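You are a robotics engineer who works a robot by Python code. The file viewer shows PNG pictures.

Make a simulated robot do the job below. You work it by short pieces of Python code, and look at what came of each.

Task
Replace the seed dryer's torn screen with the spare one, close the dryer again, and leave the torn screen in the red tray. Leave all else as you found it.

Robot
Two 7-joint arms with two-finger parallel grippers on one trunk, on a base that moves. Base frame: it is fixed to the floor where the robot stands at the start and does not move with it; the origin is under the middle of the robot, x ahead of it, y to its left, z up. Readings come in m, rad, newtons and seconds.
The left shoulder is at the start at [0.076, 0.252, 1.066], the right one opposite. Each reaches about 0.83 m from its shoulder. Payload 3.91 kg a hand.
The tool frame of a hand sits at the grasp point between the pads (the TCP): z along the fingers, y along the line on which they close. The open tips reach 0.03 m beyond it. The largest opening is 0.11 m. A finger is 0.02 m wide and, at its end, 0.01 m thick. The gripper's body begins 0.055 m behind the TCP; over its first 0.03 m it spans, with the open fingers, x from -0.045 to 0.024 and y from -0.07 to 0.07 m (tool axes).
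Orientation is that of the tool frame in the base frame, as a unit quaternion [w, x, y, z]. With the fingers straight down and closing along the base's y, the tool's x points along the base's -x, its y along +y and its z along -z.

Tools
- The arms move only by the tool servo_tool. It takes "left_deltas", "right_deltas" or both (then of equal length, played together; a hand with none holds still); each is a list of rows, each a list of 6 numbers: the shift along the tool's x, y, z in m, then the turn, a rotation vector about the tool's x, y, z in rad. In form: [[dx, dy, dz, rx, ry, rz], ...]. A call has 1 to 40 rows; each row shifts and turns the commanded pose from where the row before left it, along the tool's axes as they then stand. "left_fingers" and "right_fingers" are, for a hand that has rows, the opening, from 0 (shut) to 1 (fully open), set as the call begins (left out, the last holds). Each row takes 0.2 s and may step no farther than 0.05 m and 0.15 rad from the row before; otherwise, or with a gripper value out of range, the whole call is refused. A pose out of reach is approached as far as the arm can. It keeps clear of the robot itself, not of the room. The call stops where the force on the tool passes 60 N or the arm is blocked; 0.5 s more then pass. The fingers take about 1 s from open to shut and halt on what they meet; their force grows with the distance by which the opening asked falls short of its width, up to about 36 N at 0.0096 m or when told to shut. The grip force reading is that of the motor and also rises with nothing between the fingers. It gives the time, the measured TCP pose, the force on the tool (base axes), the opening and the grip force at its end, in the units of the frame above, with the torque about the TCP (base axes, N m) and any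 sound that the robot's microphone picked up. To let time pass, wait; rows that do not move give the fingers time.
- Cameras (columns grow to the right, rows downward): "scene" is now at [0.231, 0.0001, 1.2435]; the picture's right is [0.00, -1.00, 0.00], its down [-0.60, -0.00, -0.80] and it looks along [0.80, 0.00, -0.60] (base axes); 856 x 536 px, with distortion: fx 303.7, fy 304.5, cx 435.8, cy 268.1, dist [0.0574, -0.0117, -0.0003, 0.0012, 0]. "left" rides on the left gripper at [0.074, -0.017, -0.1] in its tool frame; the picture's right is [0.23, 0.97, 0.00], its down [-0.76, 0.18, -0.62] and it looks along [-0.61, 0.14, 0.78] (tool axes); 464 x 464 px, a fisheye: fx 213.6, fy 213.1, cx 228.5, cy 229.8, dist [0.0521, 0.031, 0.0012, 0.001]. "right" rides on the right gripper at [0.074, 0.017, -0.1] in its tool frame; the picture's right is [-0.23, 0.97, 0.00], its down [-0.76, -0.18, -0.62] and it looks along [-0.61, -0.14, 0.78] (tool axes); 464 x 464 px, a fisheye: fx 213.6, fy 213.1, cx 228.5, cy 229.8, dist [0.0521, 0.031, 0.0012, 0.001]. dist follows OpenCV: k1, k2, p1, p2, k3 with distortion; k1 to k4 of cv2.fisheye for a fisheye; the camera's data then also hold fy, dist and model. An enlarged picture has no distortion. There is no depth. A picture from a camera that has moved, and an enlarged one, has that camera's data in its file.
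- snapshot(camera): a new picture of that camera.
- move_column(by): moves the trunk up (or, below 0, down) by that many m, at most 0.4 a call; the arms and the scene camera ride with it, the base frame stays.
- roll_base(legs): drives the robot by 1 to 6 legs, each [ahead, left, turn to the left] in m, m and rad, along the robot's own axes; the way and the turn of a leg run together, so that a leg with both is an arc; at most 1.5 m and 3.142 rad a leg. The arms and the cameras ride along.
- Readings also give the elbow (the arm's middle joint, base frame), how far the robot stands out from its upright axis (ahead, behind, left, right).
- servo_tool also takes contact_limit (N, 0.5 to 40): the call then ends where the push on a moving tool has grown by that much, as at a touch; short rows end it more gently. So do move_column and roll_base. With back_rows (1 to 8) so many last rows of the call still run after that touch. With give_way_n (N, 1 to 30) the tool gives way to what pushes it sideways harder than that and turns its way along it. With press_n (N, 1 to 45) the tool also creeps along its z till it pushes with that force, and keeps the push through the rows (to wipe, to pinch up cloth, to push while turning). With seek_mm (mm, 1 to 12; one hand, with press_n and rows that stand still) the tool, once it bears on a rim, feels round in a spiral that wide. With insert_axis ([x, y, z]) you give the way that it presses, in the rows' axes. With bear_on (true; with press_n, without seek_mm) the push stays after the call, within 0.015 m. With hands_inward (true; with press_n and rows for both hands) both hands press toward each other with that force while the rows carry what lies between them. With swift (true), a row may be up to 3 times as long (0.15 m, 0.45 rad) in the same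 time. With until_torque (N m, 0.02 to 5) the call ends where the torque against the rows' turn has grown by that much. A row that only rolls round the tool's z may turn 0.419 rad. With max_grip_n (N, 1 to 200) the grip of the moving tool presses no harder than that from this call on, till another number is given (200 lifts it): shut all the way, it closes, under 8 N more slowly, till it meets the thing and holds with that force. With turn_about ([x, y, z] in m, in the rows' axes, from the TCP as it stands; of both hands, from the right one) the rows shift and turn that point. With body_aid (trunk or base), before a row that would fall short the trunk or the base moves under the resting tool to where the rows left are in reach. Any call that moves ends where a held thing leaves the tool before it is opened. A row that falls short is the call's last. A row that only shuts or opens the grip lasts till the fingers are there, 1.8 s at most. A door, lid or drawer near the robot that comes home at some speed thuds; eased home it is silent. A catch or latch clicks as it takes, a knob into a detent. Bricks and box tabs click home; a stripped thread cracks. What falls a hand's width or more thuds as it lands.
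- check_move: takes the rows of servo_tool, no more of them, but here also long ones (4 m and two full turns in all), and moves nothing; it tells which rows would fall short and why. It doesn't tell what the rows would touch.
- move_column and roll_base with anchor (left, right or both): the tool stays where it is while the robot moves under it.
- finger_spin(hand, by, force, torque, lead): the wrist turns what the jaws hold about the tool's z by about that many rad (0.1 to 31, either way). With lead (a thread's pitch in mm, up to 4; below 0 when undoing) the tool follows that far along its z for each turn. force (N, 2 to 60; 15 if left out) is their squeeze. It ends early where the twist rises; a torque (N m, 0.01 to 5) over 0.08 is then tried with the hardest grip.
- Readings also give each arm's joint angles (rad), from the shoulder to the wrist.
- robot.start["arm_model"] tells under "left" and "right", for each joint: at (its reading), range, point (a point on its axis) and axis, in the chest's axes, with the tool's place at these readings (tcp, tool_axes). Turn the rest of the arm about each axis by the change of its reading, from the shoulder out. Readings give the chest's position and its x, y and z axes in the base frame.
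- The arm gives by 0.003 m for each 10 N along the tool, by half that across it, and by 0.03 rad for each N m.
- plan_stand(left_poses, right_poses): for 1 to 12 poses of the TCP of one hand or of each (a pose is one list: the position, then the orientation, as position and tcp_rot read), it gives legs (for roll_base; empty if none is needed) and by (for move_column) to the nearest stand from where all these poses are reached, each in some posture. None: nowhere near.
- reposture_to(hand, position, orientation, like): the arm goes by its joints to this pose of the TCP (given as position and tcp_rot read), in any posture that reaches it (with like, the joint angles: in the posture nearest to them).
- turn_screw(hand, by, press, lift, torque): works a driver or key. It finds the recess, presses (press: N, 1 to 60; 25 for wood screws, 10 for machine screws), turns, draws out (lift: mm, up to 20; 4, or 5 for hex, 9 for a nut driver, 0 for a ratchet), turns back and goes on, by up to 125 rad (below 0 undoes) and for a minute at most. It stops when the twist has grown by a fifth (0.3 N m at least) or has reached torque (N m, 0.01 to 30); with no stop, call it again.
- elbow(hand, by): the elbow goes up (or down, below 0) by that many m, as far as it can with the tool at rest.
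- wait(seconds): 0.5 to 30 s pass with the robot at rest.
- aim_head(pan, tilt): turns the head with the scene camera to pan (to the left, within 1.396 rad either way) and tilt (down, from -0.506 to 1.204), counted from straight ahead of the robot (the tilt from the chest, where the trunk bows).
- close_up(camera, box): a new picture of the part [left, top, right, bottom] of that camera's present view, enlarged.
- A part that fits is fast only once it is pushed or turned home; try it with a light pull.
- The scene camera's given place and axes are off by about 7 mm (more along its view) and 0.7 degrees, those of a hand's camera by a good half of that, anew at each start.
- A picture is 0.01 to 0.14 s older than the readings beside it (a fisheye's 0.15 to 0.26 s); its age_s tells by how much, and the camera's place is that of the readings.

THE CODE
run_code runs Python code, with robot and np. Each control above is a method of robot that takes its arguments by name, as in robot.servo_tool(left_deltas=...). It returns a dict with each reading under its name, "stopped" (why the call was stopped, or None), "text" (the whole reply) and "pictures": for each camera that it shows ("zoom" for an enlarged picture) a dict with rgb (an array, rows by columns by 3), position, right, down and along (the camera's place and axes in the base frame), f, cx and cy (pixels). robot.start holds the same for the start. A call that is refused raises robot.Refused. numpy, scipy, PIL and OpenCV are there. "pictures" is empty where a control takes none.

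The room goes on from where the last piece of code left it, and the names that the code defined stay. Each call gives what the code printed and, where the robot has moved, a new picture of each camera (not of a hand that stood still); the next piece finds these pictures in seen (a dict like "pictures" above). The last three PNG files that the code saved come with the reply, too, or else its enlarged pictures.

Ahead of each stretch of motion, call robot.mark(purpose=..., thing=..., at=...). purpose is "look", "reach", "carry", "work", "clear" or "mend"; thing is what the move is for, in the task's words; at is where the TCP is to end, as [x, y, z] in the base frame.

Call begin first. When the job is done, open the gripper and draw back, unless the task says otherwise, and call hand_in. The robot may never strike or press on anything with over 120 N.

Request:
begin()

```text
The code runs in /workdir/runs/start0.
time: 0.0
left_position: [0.5011, 0.2604, 1.0389]
left_tcp_rot: [0.0, -0.001, 1.0, 0.0]
left_contact_force: [-0.1, -0.4, 0.1]
left_wrist_torque: [-0.01, 0.01, 0.01]
left_gripper_width: 0.1101
left_gripper_force: 0.0
left_joint angles: [2.243, 0.822, -1.225, 1.758, -1.405, 1.974, -2.157]
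left_elbow: [0.3232, 0.4755, 1.1026]
right_position: [0.42, -0.222, 1.061]
right_tcp_rot: [0.0, 0.0, 1.0, 0.0]
right_contact_force: [-0.1, -0.6, -0.9]
right_wrist_torque: [0.0, 0.01, 0.05]
right_gripper_width: 0.1098
right_gripper_force: 0.0
right_joint angles: [2.26, 0.822, -1.124, 2.019, 1.911, -2.011, 1.293]
right_elbow: [0.3201, -0.4756, 1.1085]
trunk travel left (down, up): [-0.329, 0.185]
robot x, y, heading: [-0.0037, 0.0034, -0.0]
stands out: [0.552, 0.311, 0.552, 0.552]
chest position: [0.0596, 0.001, 1.0764]
chest axes: [[0.8479, 0.0, -0.5302], [0.0, 1.0, 0.0], [0.5302, 0.0, 0.8479]]
head pan, tilt: [0.002, 0.649]
at 0 s; pictures: scene, right, left
```

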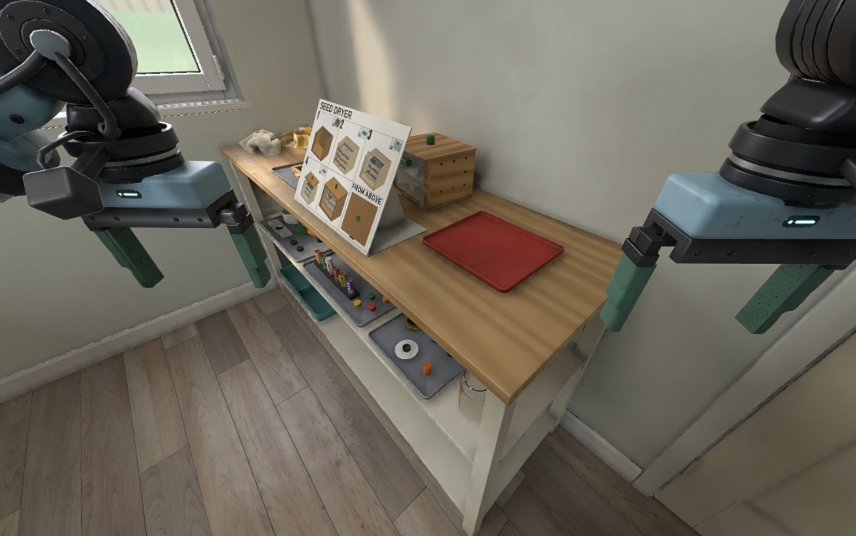

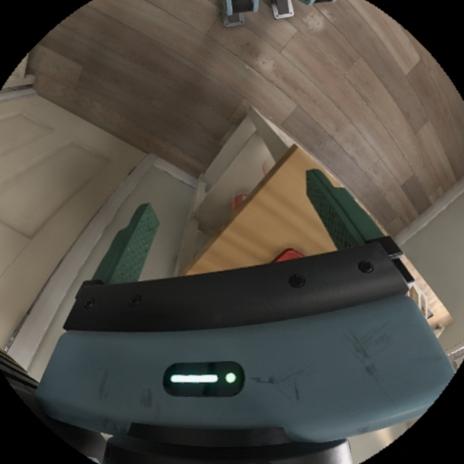

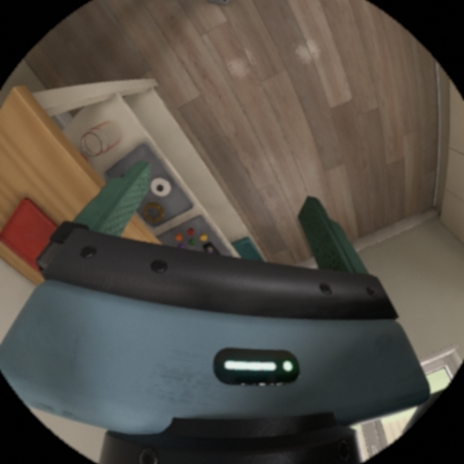

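```python
from PIL import Image
import cv2
print(robot.start.keys())
r=robot.close_up(camera="scene", box=[280,90,425,260])
print(r['text'])
z=r['pictures']['zoom']; print({k:v for k,v in z.items() if k!='rgb'}, z['rgb'].shape)
r=robot.close_up(camera="scene", box=[370,110,500,230])
r=robot.close_up(camera="scene", box=[210,100,340,210])
print({k:v for k,v in robot.start['pictures']['scene'].items() if k!='rgb'})
print(robot.start['arm_model'])
```

```text
dict_keys(['stopped', 'text', 'time', 'left_position', 'left_tcp_rot', 'left_contact_force', 'left_wrist_torque', 'left_gripper_width', 'left_gripper_force', 'left_joint angles', 'left_elbow', 'right_position', 'right_tcp_rot', 'right_contact_force', 'right_wrist_torque', 'right_gripper_width', 'right_gripper_force', 'right_joint angles', 'right_elbow', 'trunk travel left (down, up)', 'robot x, y, heading', 'stands out', 'chest position', 'chest axes', 'head pan, tilt', 'pictures', 'arm_model'])
3.22 times; it has an f, cx and cy of its own
{'position': array([2.3100e-01, 1.0000e-04, 1.2435e+00]), 'right': array([ 0.0014, -1.    ,  0.    ]), 'down': array([-0.6046, -0.0009, -0.7965]), 'along': array([ 0.7965,  0.0011, -0.6046]), 'f': 978.3, 'cx': 693.1, 'cy': 562.0, 'age_s': 0.046} (537, 856, 3)
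{'position': array([2.3100e-01, 1.0000e-04, 1.2435e+00]), 'right': array([ 0.0014, -1.    ,  0.    ]), 'down': array([-0.6046, -0.0009, -0.7965]), 'along': array([ 0.7965,  0.0011, -0.6046]), 'f': 303.7, 'cx': 435.8, 'cy': 268.1, 'fy': 304.5, 'dist': array([ 0.0574, -0.0117, -0.0003,  0.0012,  0.    ]), 'model': 'radial', 'age_s': 0.046}
{'left': {'at': [2.2431, 0.8217, -1.22592, 1.7572, -1.40429, 1.97379, -2.15705], 'range': [[-1.15192, 2.96706], [-0.40143, 2.56563], [-2.56563, 2.56563], [0.03491, 2.51327], [-2.86234, 2.86234], [-2.00713, 2.00713], [-3.00197, 3.00197]], 'point': [[0.02, 0.182, 0.0], [0.02, 0.252, 0.0], [0.0732, 0.3251, 0.0423], [0.2072, 0.4765, 0.1619], [0.2468, 0.4193, 0.2376], [0.2936, 0.2594, 0.3636], [0.3228, 0.2594, 0.3169]], 'axis': [[0.0, -1.0, 0.0], [-0.6227, 0.0, 0.7824], [-0.5328, -0.7323, -0.424], [0.7798, -0.2302, -0.5822], [-0.2243, 0.7655, -0.6031], [0.7056, 0.5544, 0.4413], [-0.5303, 0.0001, 0.8478]], 'slides': [False, False, False, False, False, False, False], 'tcp': [0.3944, 0.2593, 0.2025], 'tool_axes': [[-0.8478, -0.0015, -0.5303], [-0.0012, 1.0, -0.0009], [0.5303, -0.0001, -0.8478]]}, 'right': {'at': [2.25985, 0.82275, -1.12417, 2.01865, 1.91131, -2.0101, 1.29294], 'range': [[-1.15192, 2.96706], [-0.40143, 2.56563], [-2.56563, 2.56563], [0.03491, 2.51327], [-2.86234, 2.86234], [-2.00713, 2.00713], [-3.00197, 3.00197]], 'point': [[0.02, -0.182, 0.0], [0.02, -0.252, 0.0], [0.0724, -0.3252, 0.0432], [0.2018, -0.4776, 0.1665], [0.2176, -0.4039, 0.2364], [0.2145, -0.222, 0.3392], [0.2436, -0.222, 0.2926]], 'axis': [[0.0, -1.0, 0.0], [0.6358, 0.0, -0.7719], [0.525, -0.7331, 0.4324], [-0.8178, -0.2938, 0.4948], [-0.0149, 0.8704, 0.4922], [0.8153, -0.2744, 0.5099], [0.5302, 0.0, -0.8479]], 'slides': [False, False, False, False, False, False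, False], 'tcp': [0.3152, -0.2221, 0.1781], 'tool_axes': [[-0.8479, 0.0001, -0.5302], [0.0001, 1.0, 0.0], [0.5302, 0.0, -0.8479]]}}
at 0 s; pictures: 002_zoom.png, 003_zoom.png, 004_zoom.png
```

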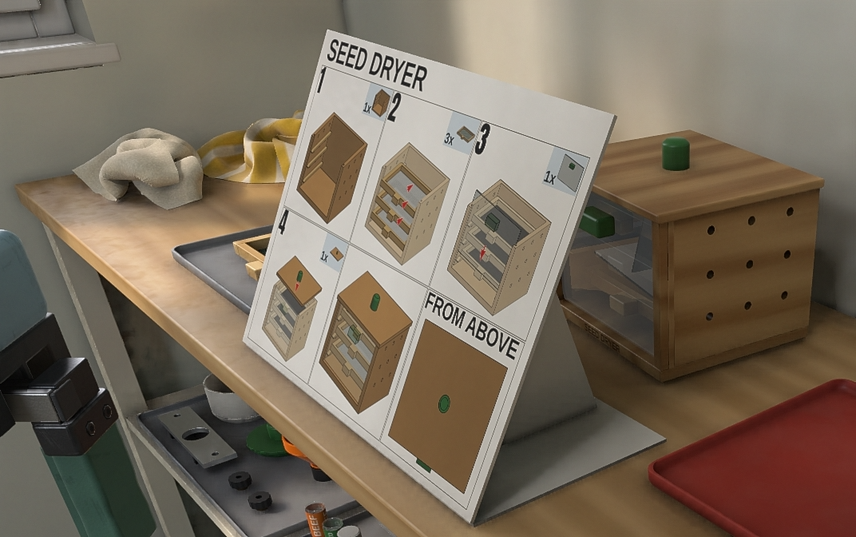

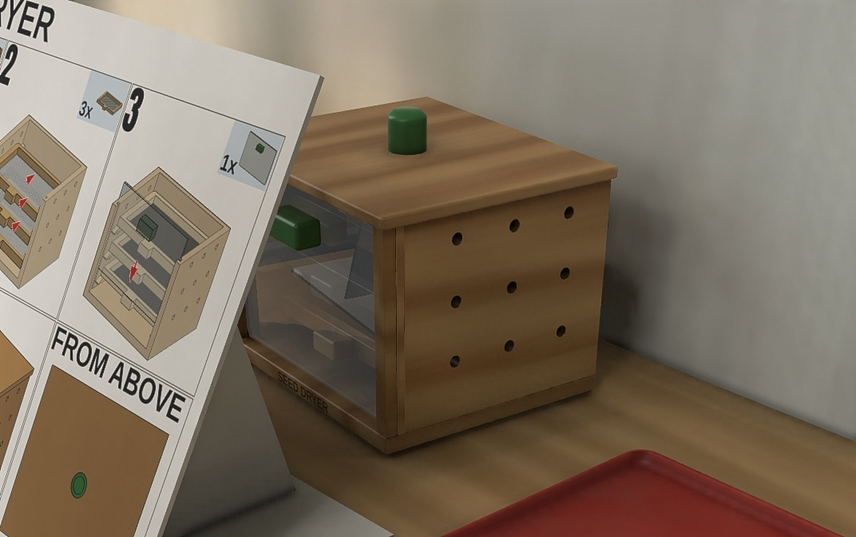

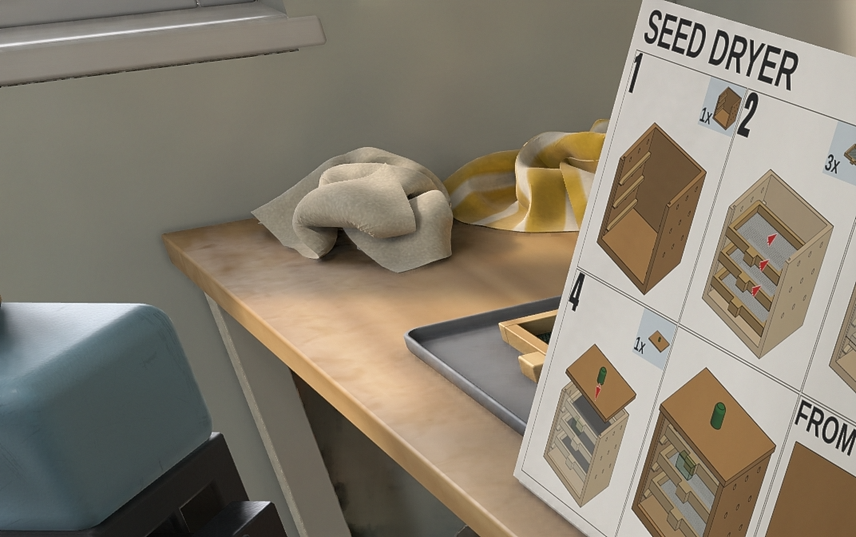

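```python
r=robot.close_up(camera="scene", box=[300,95,400,185])
r=robot.close_up(camera="scene", box=[335,120,415,205])
r=robot.close_up(camera="scene", box=[290,160,385,250])
```

```text
at 0 s; pictures: 005_zoom.png, 006_zoom.png, 007_zoom.png
```

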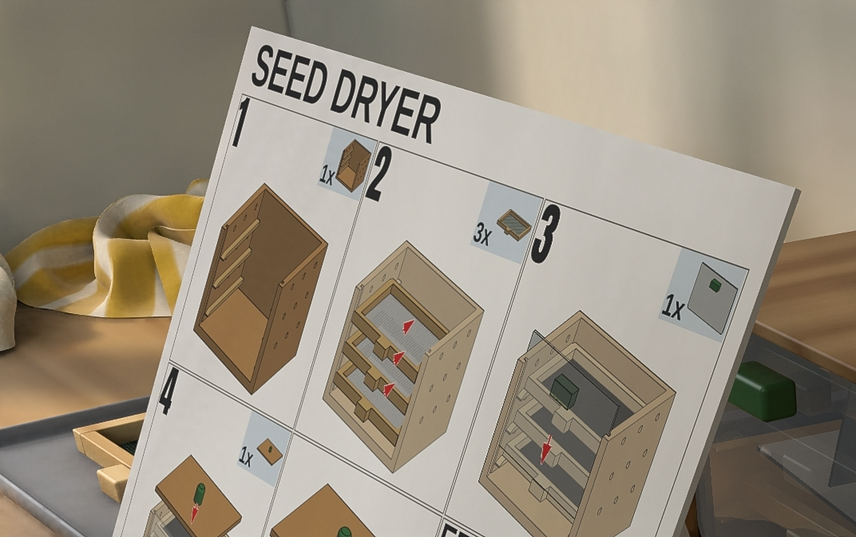

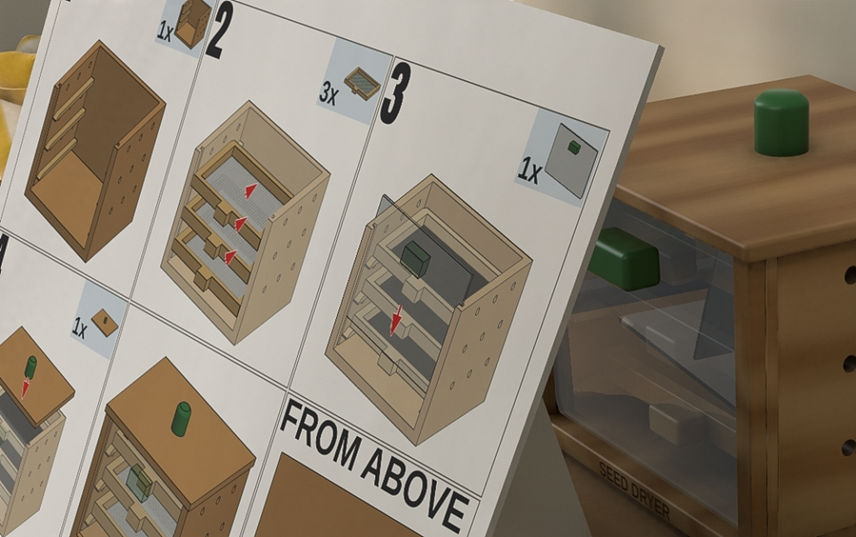

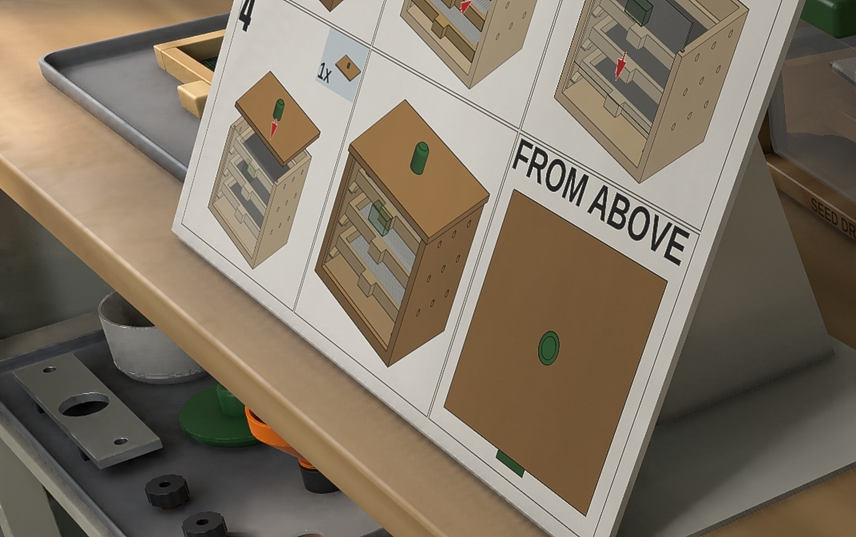

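```python
from scipy.spatial.transform import Rotation as Rot
np.set_printoptions(precision=4, suppress=True, linewidth=150)
def Kmat(c): return np.array([[c['f'],0,c['cx']],[0,c.get('fy',c['f']),c['cy']],[0,0,1.]])
def ray(c,u,v):
    p=np.array([[[u,v]]],float)
    if 'dist' in c and c.get('model')=='radial':
        x,y=cv2.undistortPoints(p,Kmat(c),np.array(c['dist'],float))[0,0]
    elif 'dist' in c and c.get('model') is not None:
        x,y=cv2.fisheye.undistortPoints(p,Kmat(c),np.array(c['dist'],float)[:4])[0,0]
    else:
        x=(u-c['cx'])/c['f']; y=(v-c['cy'])/c.get('fy',c['f'])
    d=x*np.array(c['right'])+y*np.array(c['down'])+np.array(c['along'])
    return np.array(c['position'],float), d/np.linalg.norm(d)
def onz(c,u,v,z):
    o,d=ray(c,u,v); return o+d*(z-o[2])/d[2]
def onplane(c,u,v,p0,n):
    o,d=ray(c,u,v); return o+d*np.dot(np.array(p0)-o,n)/np.dot(d,n)
def proj(c,P):
    P=np.atleast_2d(np.array(P,float))-np.array(c['position'])
    X=np.stack([P@np.array(c['right']),P@np.array(c['down']),P@np.array(c['along'])],1)
    if 'dist' in c and c.get('model')=='radial':
        return cv2.projectPoints(X,np.zeros(3),np.zeros(3),Kmat(c),np.array(c['dist'],float))[0][:,0]
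    elif 'dist' in c and c.get('model') is not None:
        return cv2.fisheye.projectPoints(X[None],np.zeros(3),np.zeros(3),Kmat(c),np.array(c['dist'],float)[:4])[0][0]
    return np.stack([c['cx']+c['f']*X[:,0]/X[:,2],c['cy']+c.get('fy',c['f'])*X[:,1]/X[:,2]],1)
def tri(obs):
    A=np.zeros((3,3));b=np.zeros(3);rs=[]
    for c,u,v in obs:
        o,d=ray(c,u,v);M=np.eye(3)-np.outer(d,d);A+=M;b+=M@o;rs.append((o,M))
    p=np.linalg.solve(A,b); return p,[float(np.linalg.norm(M@(p-o))) for o,M in rs]
S0=robot.start['pictures']['scene']
print(robot.start['pictures']['left']['model'])
for n,(u,v) in dict(legFR=(472,534),legBR=(553,431),legFL=(279,287),wall1=(640,482),wall2=(565,425),wallL1=(0,402),wallL2=(270,290)).items(): print(n,onz(S0,u,v,0))
for z in (0.7,0.75,0.8):
    print(z)
    for n,(u,v) in dict(FR=(509,397),FL=(220,148),BR=(622,245),back=(480,190),cardL=(295,198),cardR=(366,256),dryFR=(425,211),dryBR=(471,196)).items(): print('  ',n,onz(S0,u,v,z))
Z0a=robot.close_up(camera="scene", box=[280,90,425,260])['pictures']['zoom']
Z0b=robot.close_up(camera="scene", box=[370,110,500,230])['pictures']['zoom']
Z0c=robot.close_up(camera="scene", box=[400,340,620,536])['pictures']['zoom']
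Z0d=robot.close_up(camera="scene", box=[400,180,640,330])['pictures']['zoom']
```

```text
fisheye
legFR [ 0.5101 -0.1109  0.    ]
legBR [ 0.8161 -0.458  -0.    ]
legFL [1.6748 0.9725 0.    ]
wall1 [ 0.6555 -0.701   0.    ]
wall2 [ 0.8398 -0.5126  0.    ]
wallL1 [0.9559 1.7987 0.    ]
wallL2 [1.647  1.0148 0.    ]
0.7
   FR [ 0.5464 -0.1373  0.7   ]
   FL [2.0935 1.2554 0.7   ]
   BR [ 1.0701 -0.5967  0.7   ]
   back [ 1.5185 -0.194   0.7   ]
   cardL [1.4281 0.5891 0.7   ]
   cardR [1.0089 0.2187 0.7   ]
   dryFR [1.3162 0.044  0.7   ]
   dryBR [ 1.4556 -0.1486  0.7   ]
0.75
   FR [ 0.5174 -0.1246  0.75  ]
   FL [1.9221 1.1399 0.75  ]
   BR [ 0.9929 -0.5418  0.75  ]
   back [ 1.4001 -0.1761  0.75  ]
   cardL [1.3179 0.5349 0.75  ]
   cardR [0.9373 0.1986 0.75  ]
   dryFR [1.2163 0.04   0.75  ]
   dryBR [ 1.3429 -0.1349  0.75  ]
0.8
   FR [ 0.4884 -0.112   0.8   ]
   FL [1.7508 1.0244 0.8   ]
   BR [ 0.9157 -0.4869  0.8   ]
   back [ 1.2816 -0.1583  0.8   ]
   cardL [1.2078 0.4807 0.8   ]
   cardR [0.8657 0.1785 0.8   ]
   dryFR [1.1165 0.0359 0.8   ]
   dryBR [ 1.2303 -0.1212  0.8   ]
at 0 s; pictures: 009_zoom.png, 010_zoom.png, 011_zoom.png
```

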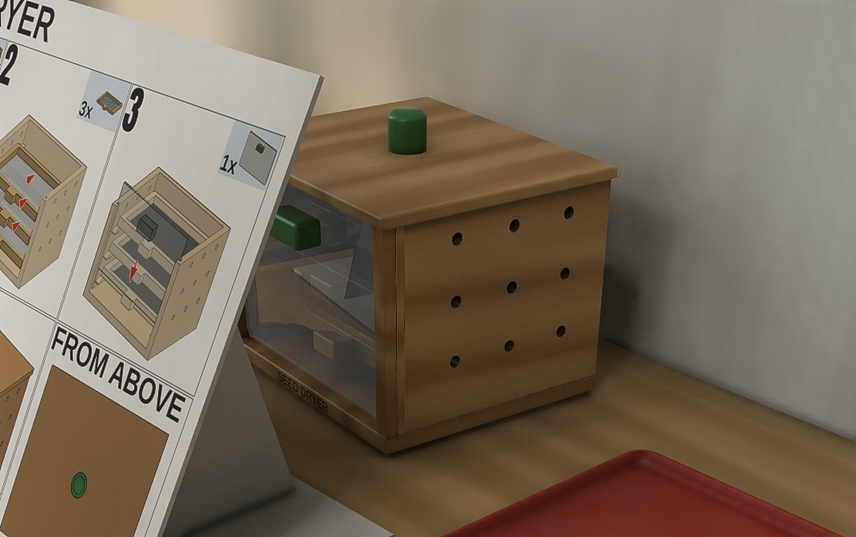

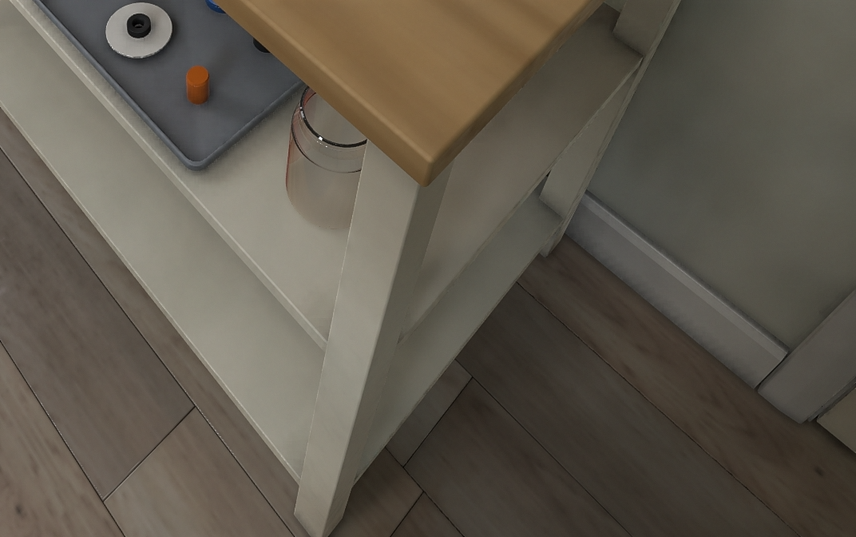

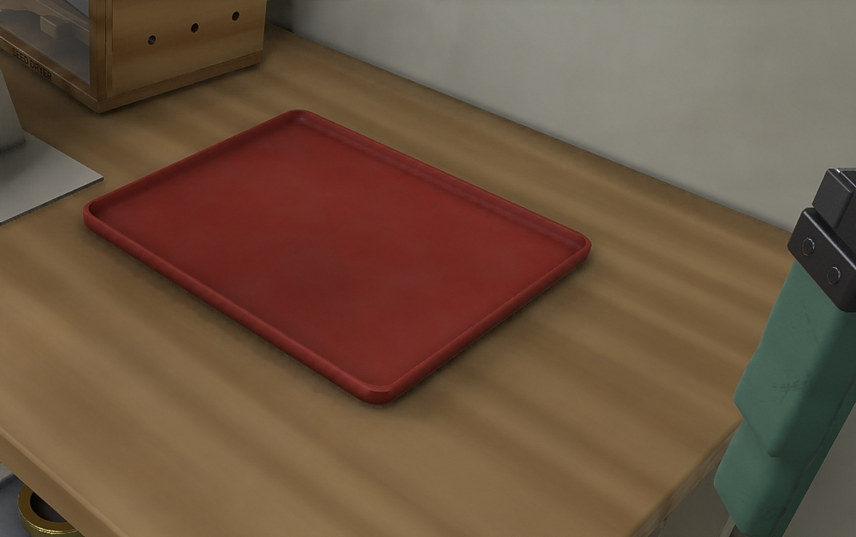

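```python
L0=robot.start['pictures']['left'];R0=robot.start['pictures']['right']
print(tri([(Z0c,428,157),(R0,296,144),(L0,19,86)]))
zt=0.81
FR=onz(Z0c,428,157,zt); FL=onz(Z0a,15,184,zt)
U=(FL-FR)/np.linalg.norm(FL-FR); V=np.array([U[1],-U[0],0]); print(FR,FL,np.linalg.norm(FL-FR),np.degrees(np.arctan2(U[1],U[0])))
def T(p): return np.array([(p-FR)@U,(p-FR)@V,p[2]])
for n,(c,u,v) in dict(cardL=(Z0a,244,340),cardR=(Z0a,472,524),plate=(Z0a,665,440),dryFR=(Z0b,388,455),dryBR=(Z0b,594,392),dryF=(Z0b,260,372),tray1=(Z0d,82,222),tray2=(Z0d,378,410),tray3=(Z0d,592,256),tray4=(Z0d,298,120),grey=(Z0a,170,262),spare=(Z0a,235,262),back=(Z0d,700,192)).items(): print(n,T(onz(c,u,v,zt)))
p=onz(Z0b,388,455,zt)
print('lid corner',T(onplane(Z0b,383,220,p,V)))
pc=onz(Z0a,472,524,zt)
print('card top',T(onplane(Z0a,614,114,pc,U)))
pc=onz(Z0a,244,340,zt)
print('card top',T(onplane(Z0a,327,30,pc,U)))
```

```text
(array([ 0.4693, -0.1114,  0.8129]), [0.012970119727530524, 0.008179363871215938, 0.006473874298167065])
[ 0.4854 -0.11    0.81  ] [1.7339 1.0144 0.81  ] 1.680248809362809 42.007389518529855
cardL [0.9089 0.0367 0.81  ]
cardR [0.4598 0.0349 0.81  ]
plate [0.4577 0.2294 0.81  ]
dryFR [0.543  0.2992 0.81  ]
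dryBR [0.5185 0.4787 0.81  ]
dryF [0.713  0.3162 0.81  ]
tray1 [0.4192 0.1769 0.81  ]
tray2 [0.1446 0.1746 0.81  ]
tray3 [0.1445 0.416  0.81  ]
tray4 [0.4207 0.4187 0.81  ]
grey [1.1933 0.0586 0.81  ]
spare [1.1399 0.1181 0.81  ]
back [0.1346 0.5581 0.81  ]
lid corner [0.5431 0.2992 0.9687]
card top [0.4598 0.1911 1.0817]
card top [0.9089 0.1939 1.082 ]
at 0 s; pictures: none, as the robot has not moved
```

```python
def save(c,name,scale=1,box=None):
    im=Image.fromarray(np.array(c['rgb'],np.uint8))
    if box: im=im.crop(box)
    if scale!=1: im=im.resize((int(im.width*scale),int(im.height*scale)),Image.LANCZOS)
    im.save(name)
save(R0,'r0.png',2); save(L0,'l0.png',2)
for u,v in [(235,25),(283,17),(310,3)]: print(onz(R0,u,v,0.03))
print(onz(L0,218,3,0.03))
```

```text
[ 0.0946 -0.1167  0.03  ]
[0.096  0.1023 0.03  ]
[0.0464 0.2368 0.03  ]
[0.0916 0.115  0.03  ]
at 0 s; pictures: r0.png, l0.png
```

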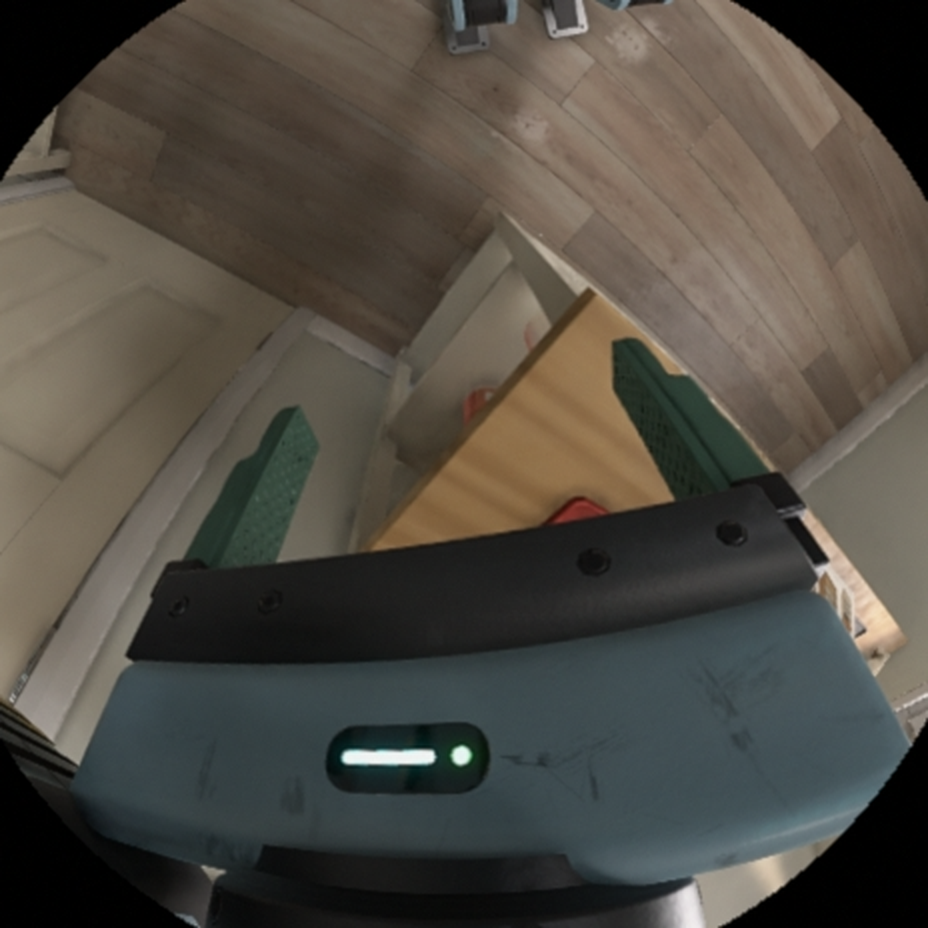

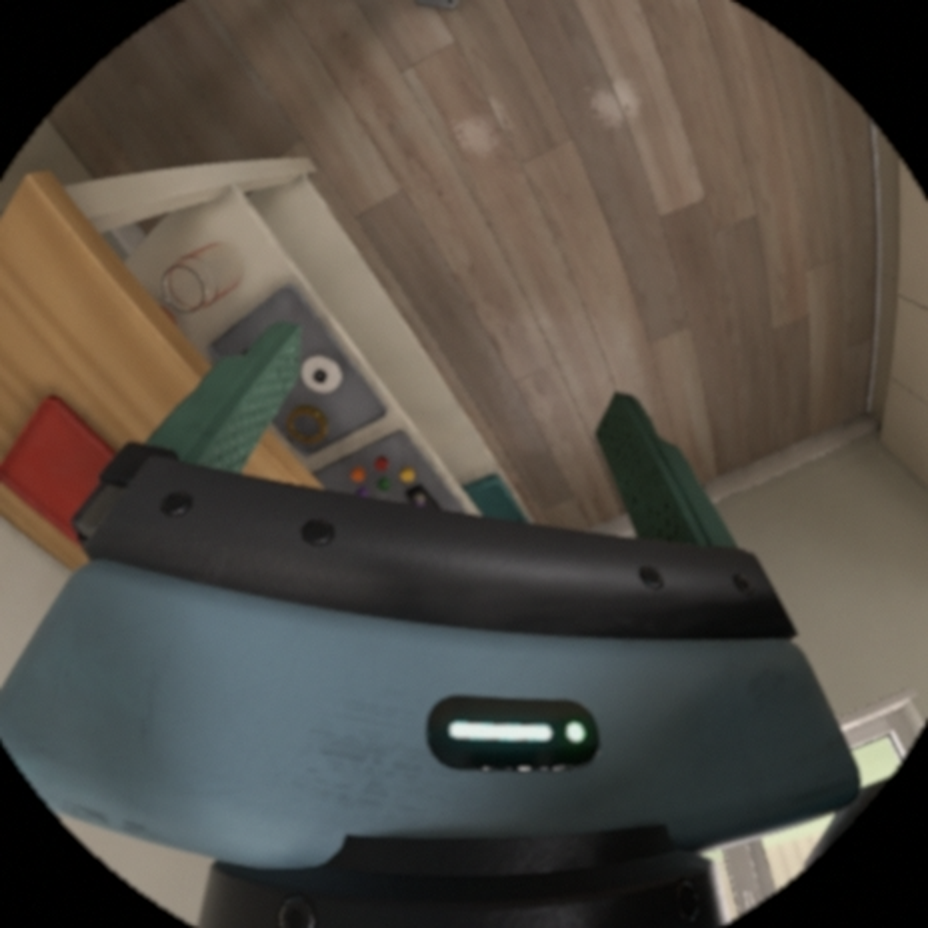

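```python
for u,v in [(437,208),(439,120),(436,70),(350,243)]: print(T(onz(L0,u,v,0.0)))
for n,(c,u,v) in dict(cloth1=(Z0a,170,208),cloth2=(Z0a,112,200),cloth3=(Z0a,203,198),cloth4=(Z0a,280,183)).items(): print(n,T(onz(c,u,v,zt)))
def W(u,v,z): 
    p=FR+u*U+v*V; return np.array([p[0],p[1],z])
HEAD=np.arctan2(V[1],V[0]); print(HEAD)
def leg_to(st,xy,h):
    x,y,h0=st['robot x, y, heading']; th=h-h0
    d=np.array([xy[0]-x,xy[1]-y]); a=-(h0+th/2)
    d=np.array([[np.cos(a),-np.sin(a)],[np.sin(a),np.cos(a)]])@d
    if abs(th)>1e-4: d=d*(th/2)/np.sin(th/2)
    return [float(d[0]),float(d[1]),float(th)]
print(leg_to(robot.start,W(0.88,-0.40,0),HEAD))
```

```text
[ 1.6093 -1.4715  0.    ]
[ 0.8497 -1.4318  0.    ]
[ 0.542  -1.4282  0.    ]
[ 1.568 -0.64   0.   ]
cloth1 [1.4092 0.1324 0.81  ]
cloth2 [1.5018 0.0834 0.81  ]
cloth3 [1.4242 0.1836 0.81  ]
cloth4 [1.4208 0.2964 0.81  ]
-0.8376290695287951
[0.4998747126116321, 1.093591505450979, -0.8376290695287951]
at 0 s; pictures: none, as the robot has not moved
```

```python
zt=0.83
FR=onz(Z0c,428,157,zt)
robot.mark(purpose="reach", thing="seed dryer", at=list(W(0.63,0.0,1.24)))
r=robot.move_column(by=0.17); print(r['text'])
st=robot.roll_base(legs=[leg_to(r,W(0.85,-0.42,0),HEAD)]); print(st['text'])
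```

```text
time: 2.6
left_position: [0.5042, 0.2599, 1.2077]
left_tcp_rot: [-0.002, 0.0, 1.0, 0.0]
left_contact_force: [-0.2, -0.9, 0.7]
left_wrist_torque: [0.01, 0.02, -0.01]
left_gripper_width: 0.1101
left_gripper_force: 0.1
left_joint angles: [1.81, 0.695, -1.18, 1.503, -1.559, 1.997, -2.32]
left_elbow: [0.2888, 0.4456, 1.2728]
right_position: [0.4226, -0.2227, 1.2298]
right_tcp_rot: [-0.002, 0.0, 1.0, -0.001]
right_contact_force: [1.2, -1.1, -0.4]
right_wrist_torque: [-0.01, 0.01, -0.02]
right_gripper_width: 0.1098
right_gripper_force: 0.1
right_joint angles: [1.861, 0.747, -1.164, 1.813, 1.772, -2.011, 1.126]
right_elbow: [0.2762, -0.459, 1.2849]
trunk travel left (down, up): [-0.499, 0.015]
robot x, y, heading: [-0.0036, 0.0034, -0.0]
stands out: [0.556, 0.28, 0.522, 0.534]
chest position: [-0.0021, -0.0002, 1.2498]
chest axes: [[0.9818, 0.0, -0.1901], [0.0, 1.0, -0.0001], [0.1901, 0.0001, 0.9818]]
head pan, tilt: [0.002, 0.649]
time: 12.2
left_position: [1.3438, 0.5754, 1.2076]
left_tcp_rot: [-0.001, 0.401, 0.916, 0.0]
left_contact_force: [0.1, -0.3, -0.3]
left_wrist_torque: [-0.02, -0.01, 0.0]
left_gripper_width: 0.1101
left_gripper_force: 0.0
left_joint angles: [1.812, 0.696, -1.178, 1.506, -1.557, 1.997, -2.318]
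left_elbow: [1.336, 0.8557, 1.2728]
right_position: [0.9352, 0.3074, 1.2301]
right_tcp_rot: [0.0, 0.401, 0.916, -0.001]
right_contact_force: [-0.3, 0.8, 0.1]
right_wrist_torque: [0.05, 0.05, 0.01]
right_gripper_width: 0.1098
right_gripper_force: 0.0
right_joint angles: [1.861, 0.749, -1.164, 1.815, 1.773, -2.011, 1.127]
right_elbow: [0.6637, 0.2541, 1.2844]
trunk travel left (down, up): [-0.499, 0.015]
robot x, y, heading: [0.8107, 0.7706, -0.826]
stands out: [0.554, 0.28, 0.522, 0.534]
chest position: [0.811, 0.7703, 1.2496]
chest axes: [[0.6655, -0.722, -0.1894], [0.7353, 0.6777, -0.0001], [0.1285, -0.1392, 0.9819]]
head pan, tilt: [0.002, 0.649]
cut short: leg 1
at 12 s; pictures: scene, right, left
```

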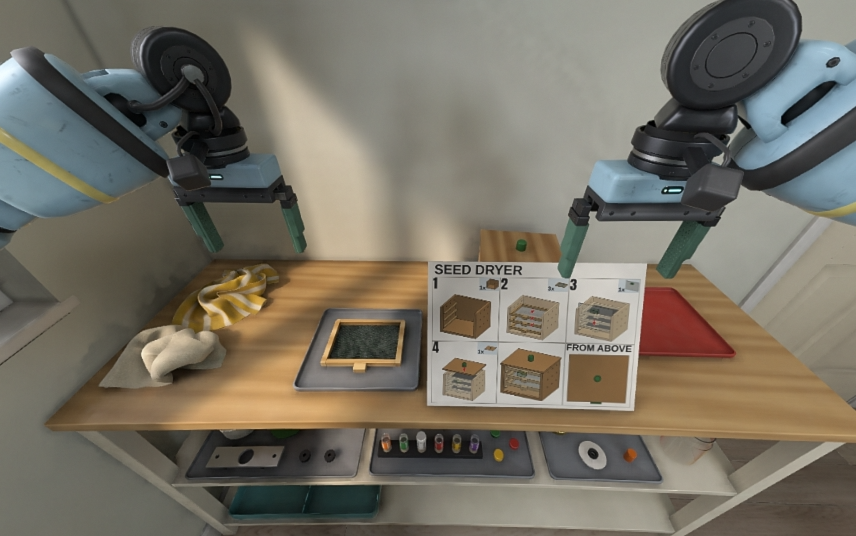

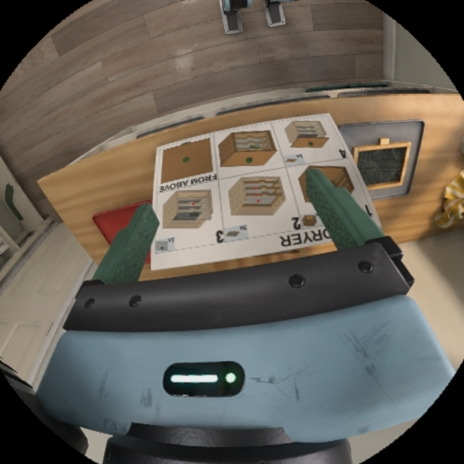

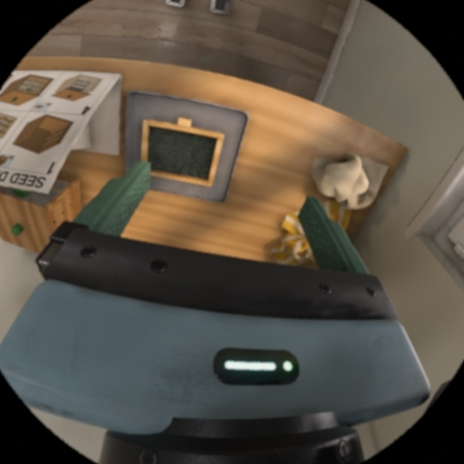

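```python
print(st['stopped'])
S1,L1,R1=seen['scene'],seen['left'],seen['right']
print({k:v for k,v in S1.items() if k!='rgb'})
Z1a=robot.close_up(camera="scene", box=[410,220,700,420])['pictures']['zoom']
Z1b=robot.close_up(camera="scene", box=[285,300,435,400])['pictures']['zoom']
Z1c=robot.close_up(camera="left", box=[0,60,200,260])['pictures']['zoom']
```

```text
None
{'position': array([0.8978, 0.6758, 1.438 ]), 'right': array([-0.7343, -0.6788,  0.0001]), 'down': array([-0.4107,  0.4442, -0.7963]), 'along': array([ 0.5405, -0.5847, -0.605 ]), 'f': 303.7, 'cx': 435.8, 'cy': 268.1, 'fy': 304.5, 'dist': array([ 0.0574, -0.0117, -0.0003,  0.0012,  0.    ]), 'model': 'radial', 'age_s': 0.038}
at 12 s; pictures: 015_zoom.png, 016_zoom.png, 017_zoom.png
```

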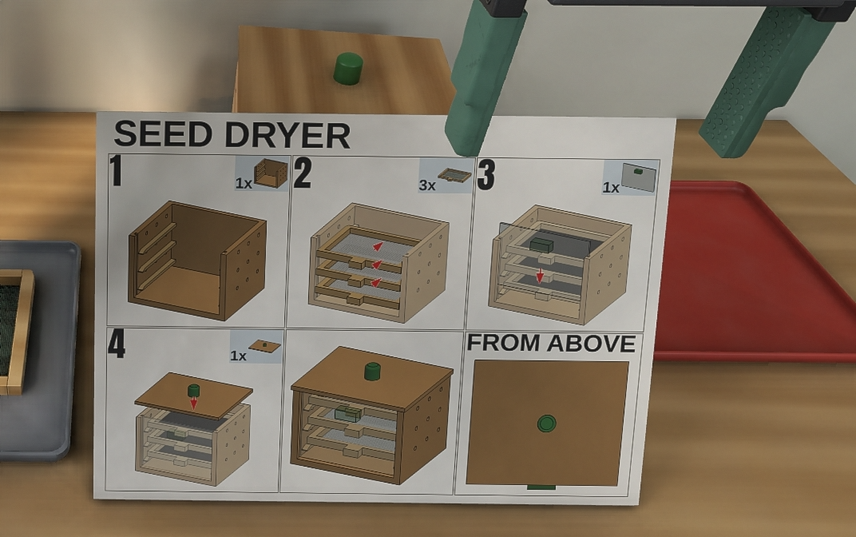

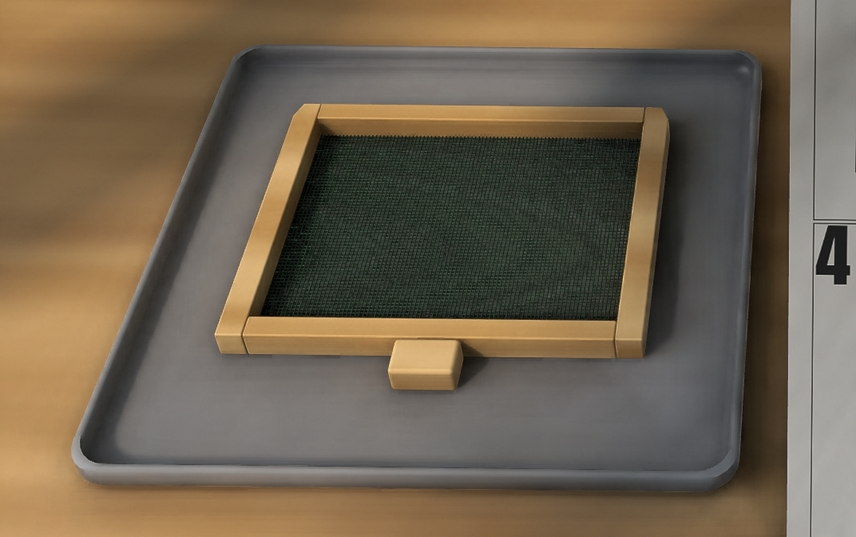

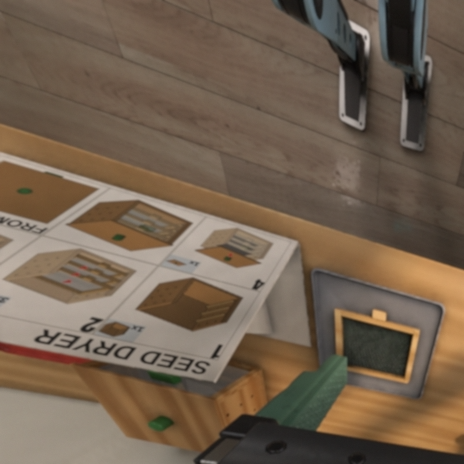

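```python
pts=dict(
 cTL=[(Z0a,327,30),(Z1a,96,112)],
 cTR=[(Z0a,613,114),(Z1a,676,118),(R1,151,269)],
 cBL=[(Z0a,243,340),(Z1a,93,498),(R1,329,113),(L1,121,74)],
 cBR=[(Z0a,471,523),(Z1a,638,505),(R1,157,147)],
 knob=[(Z0b,407,112),(Z1a,349,59)],
 lidBR=[(Z0b,618,168),(Z1a,440,39)],
 lidBL=[(Z0b,428,97),(Z1a,239,26)],
 spareFL=[(Z0a,234,242),(Z1b,215,335),(L1,225,134),(R1,411,141)],
 tabFL=[(Z0a,15,184),(S1,45,424),(L1,408,148)],
 tabFR=[(Z0c,428,157),(R1,37,177)],
)
for n,o in pts.items():
    p,e=tri(o); print(n,T(p),np.round(e,4), T(tri(o[:2])[0]))
```

```text
cTL [0.8591 0.1816 1.0908] [0.0001 0.0001] [0.8591 0.1816 1.0908]
cTR [0.4399 0.1813 1.0877] [0.0017 0.005  0.0056] [0.4435 0.1851 1.0876]
cBL [0.8554 0.0301 0.8339] [0.0014 0.0064 0.0068 0.0049] [0.8604 0.0334 0.8336]
cBR [0.44   0.0335 0.8303] [0.0002 0.006  0.0059] [0.4441 0.0365 0.8277]
knob [0.6194 0.3927 1.0045] [0.0002 0.0002] [0.6194 0.3927 1.0045]
lidBR [0.5014 0.4719 0.9795] [0.0008 0.0008] [0.5014 0.4719 0.9795]
lidBL [0.7142 0.4961 0.9808] [0. 0.] [0.7142 0.4961 0.9808]
spareFL [1.0982 0.1183 0.8466] [0.0036 0.0075 0.0067 0.0081] [1.1043 0.1237 0.8474]
tabFL [ 1.5613 -0.0065  0.8423] [0.0024 0.0073 0.0054] [ 1.579  -0.0017  0.8365]
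tabFR [ 0.0027 -0.0056  0.8244] [0.0079 0.0079] [ 0.0027 -0.0056  0.8244]
at 12 s; pictures: none, as the robot has not moved
```

```python
zt=0.828
def plan(c,z,u0,u1,v0,v1,ppm,name,grid=0.1):
    us=np.arange(u1,u0,-1/ppm); vs=np.arange(v1,v0,-1/ppm)
    uu,vv=np.meshgrid(us,vs)
    P=FR[None,None]+uu[...,None]*U+vv[...,None]*V; P[...,2]=z
    px=proj(c,P.reshape(-1,3)).reshape(uu.shape+(2,)).astype(np.float32)
    im=cv2.remap(np.array(c['rgb'],np.uint8),px[...,0],px[...,1],cv2.INTER_CUBIC)
    ov=im.copy()
    for u in np.arange(np.ceil(u0/grid)*grid,u1,grid):
        x=int(round((u1-u)*ppm)); cv2.line(ov,(x,0),(x,im.shape[0]),(0,255,255),1); cv2.putText(im,'%.2f'%u,(x+2,12),0,0.4,(0,255,255),1);cv2.putText(ov,'%.2f'%u,(x+2,12),0,0.4,(0,255,255),1)
    for v in np.arange(np.ceil(v0/grid)*grid,v1,grid):
        y=int(round((v1-v)*ppm)); cv2.line(ov,(0,y),(im.shape[1],y),(0,255,255),1); cv2.putText(im,'%.2f'%v,(2,y-2),0,0.4,(0,255,255),1);cv2.putText(ov,'%.2f'%v,(2,y-2),0,0.4,(0,255,255),1)
    Image.fromarray(cv2.addWeighted(im,0.65,ov,0.35,0)).save(name)
plan(S1,zt,-0.05,1.65,-0.05,0.6,800,'plan.png')
for n,(c,u,v) in dict(plate=(Z0a,665,440),strut1=(Z0a,597,408),strut0=(Z0a,503,444),dryFR=(Z0b,388,455),dryBR=(Z0b,594,392),dryF=(Z0b,260,372),tray1=(Z0d,82,222),tray2=(Z0d,378,410),tray3=(Z0d,592,256),tray4=(Z0d,298,120),back=(Z0d,700,192)).items(): print(n,T(onz(c,u,v,zt)))
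for n,(u,v) in dict(FL=(215,335),FR=(646,340),BL=(297,105),BR=(670,108),tabL=(388,371),tabR=(457,373),tabL0=(395,339),tabR0=(461,341)).items(): print(n,T(onz(Z1b,u,v,0.847)))
p=onz(Z1b,646,340,0.847); print(T(onplane(Z1b,644,359,p,V)))
p=onz(Z1b,457,373,0.847); print(T(onplane(Z1b,457,391,p,V)))
Z=robot.close_up(camera="left", box=[40,60,150,170])['pictures']['zoom']
```

```text
plate [0.4392 0.2211 0.828 ]
strut1 [0.5221 0.2128 0.828 ]
strut0 [0.5246 0.1161 0.828 ]
dryFR [0.521  0.2879 0.828 ]
dryBR [0.4975 0.46   0.828 ]
dryF [0.6839 0.3042 0.828 ]
tray1 [0.4023 0.1708 0.828 ]
tray2 [0.1391 0.1685 0.828 ]
tray3 [0.139  0.3999 0.828 ]
tray4 [0.4037 0.4024 0.828 ]
back [0.1296 0.5361 0.828 ]
FL [1.1046 0.1252 0.847 ]
FR [0.9224 0.125  0.847 ]
BL [1.1058 0.2567 0.847 ]
BR [0.9245 0.2571 0.847 ]
tabL [1.0276 0.1086 0.847 ]
tabR [0.9988 0.108  0.847 ]
tabL0 [1.0282 0.1242 0.847 ]
tabR0 [1.0002 0.1235 0.847 ]
[0.9242 0.125  0.8337]
[1.0006 0.108  0.8344]
at 12 s; pictures: plan.png
```

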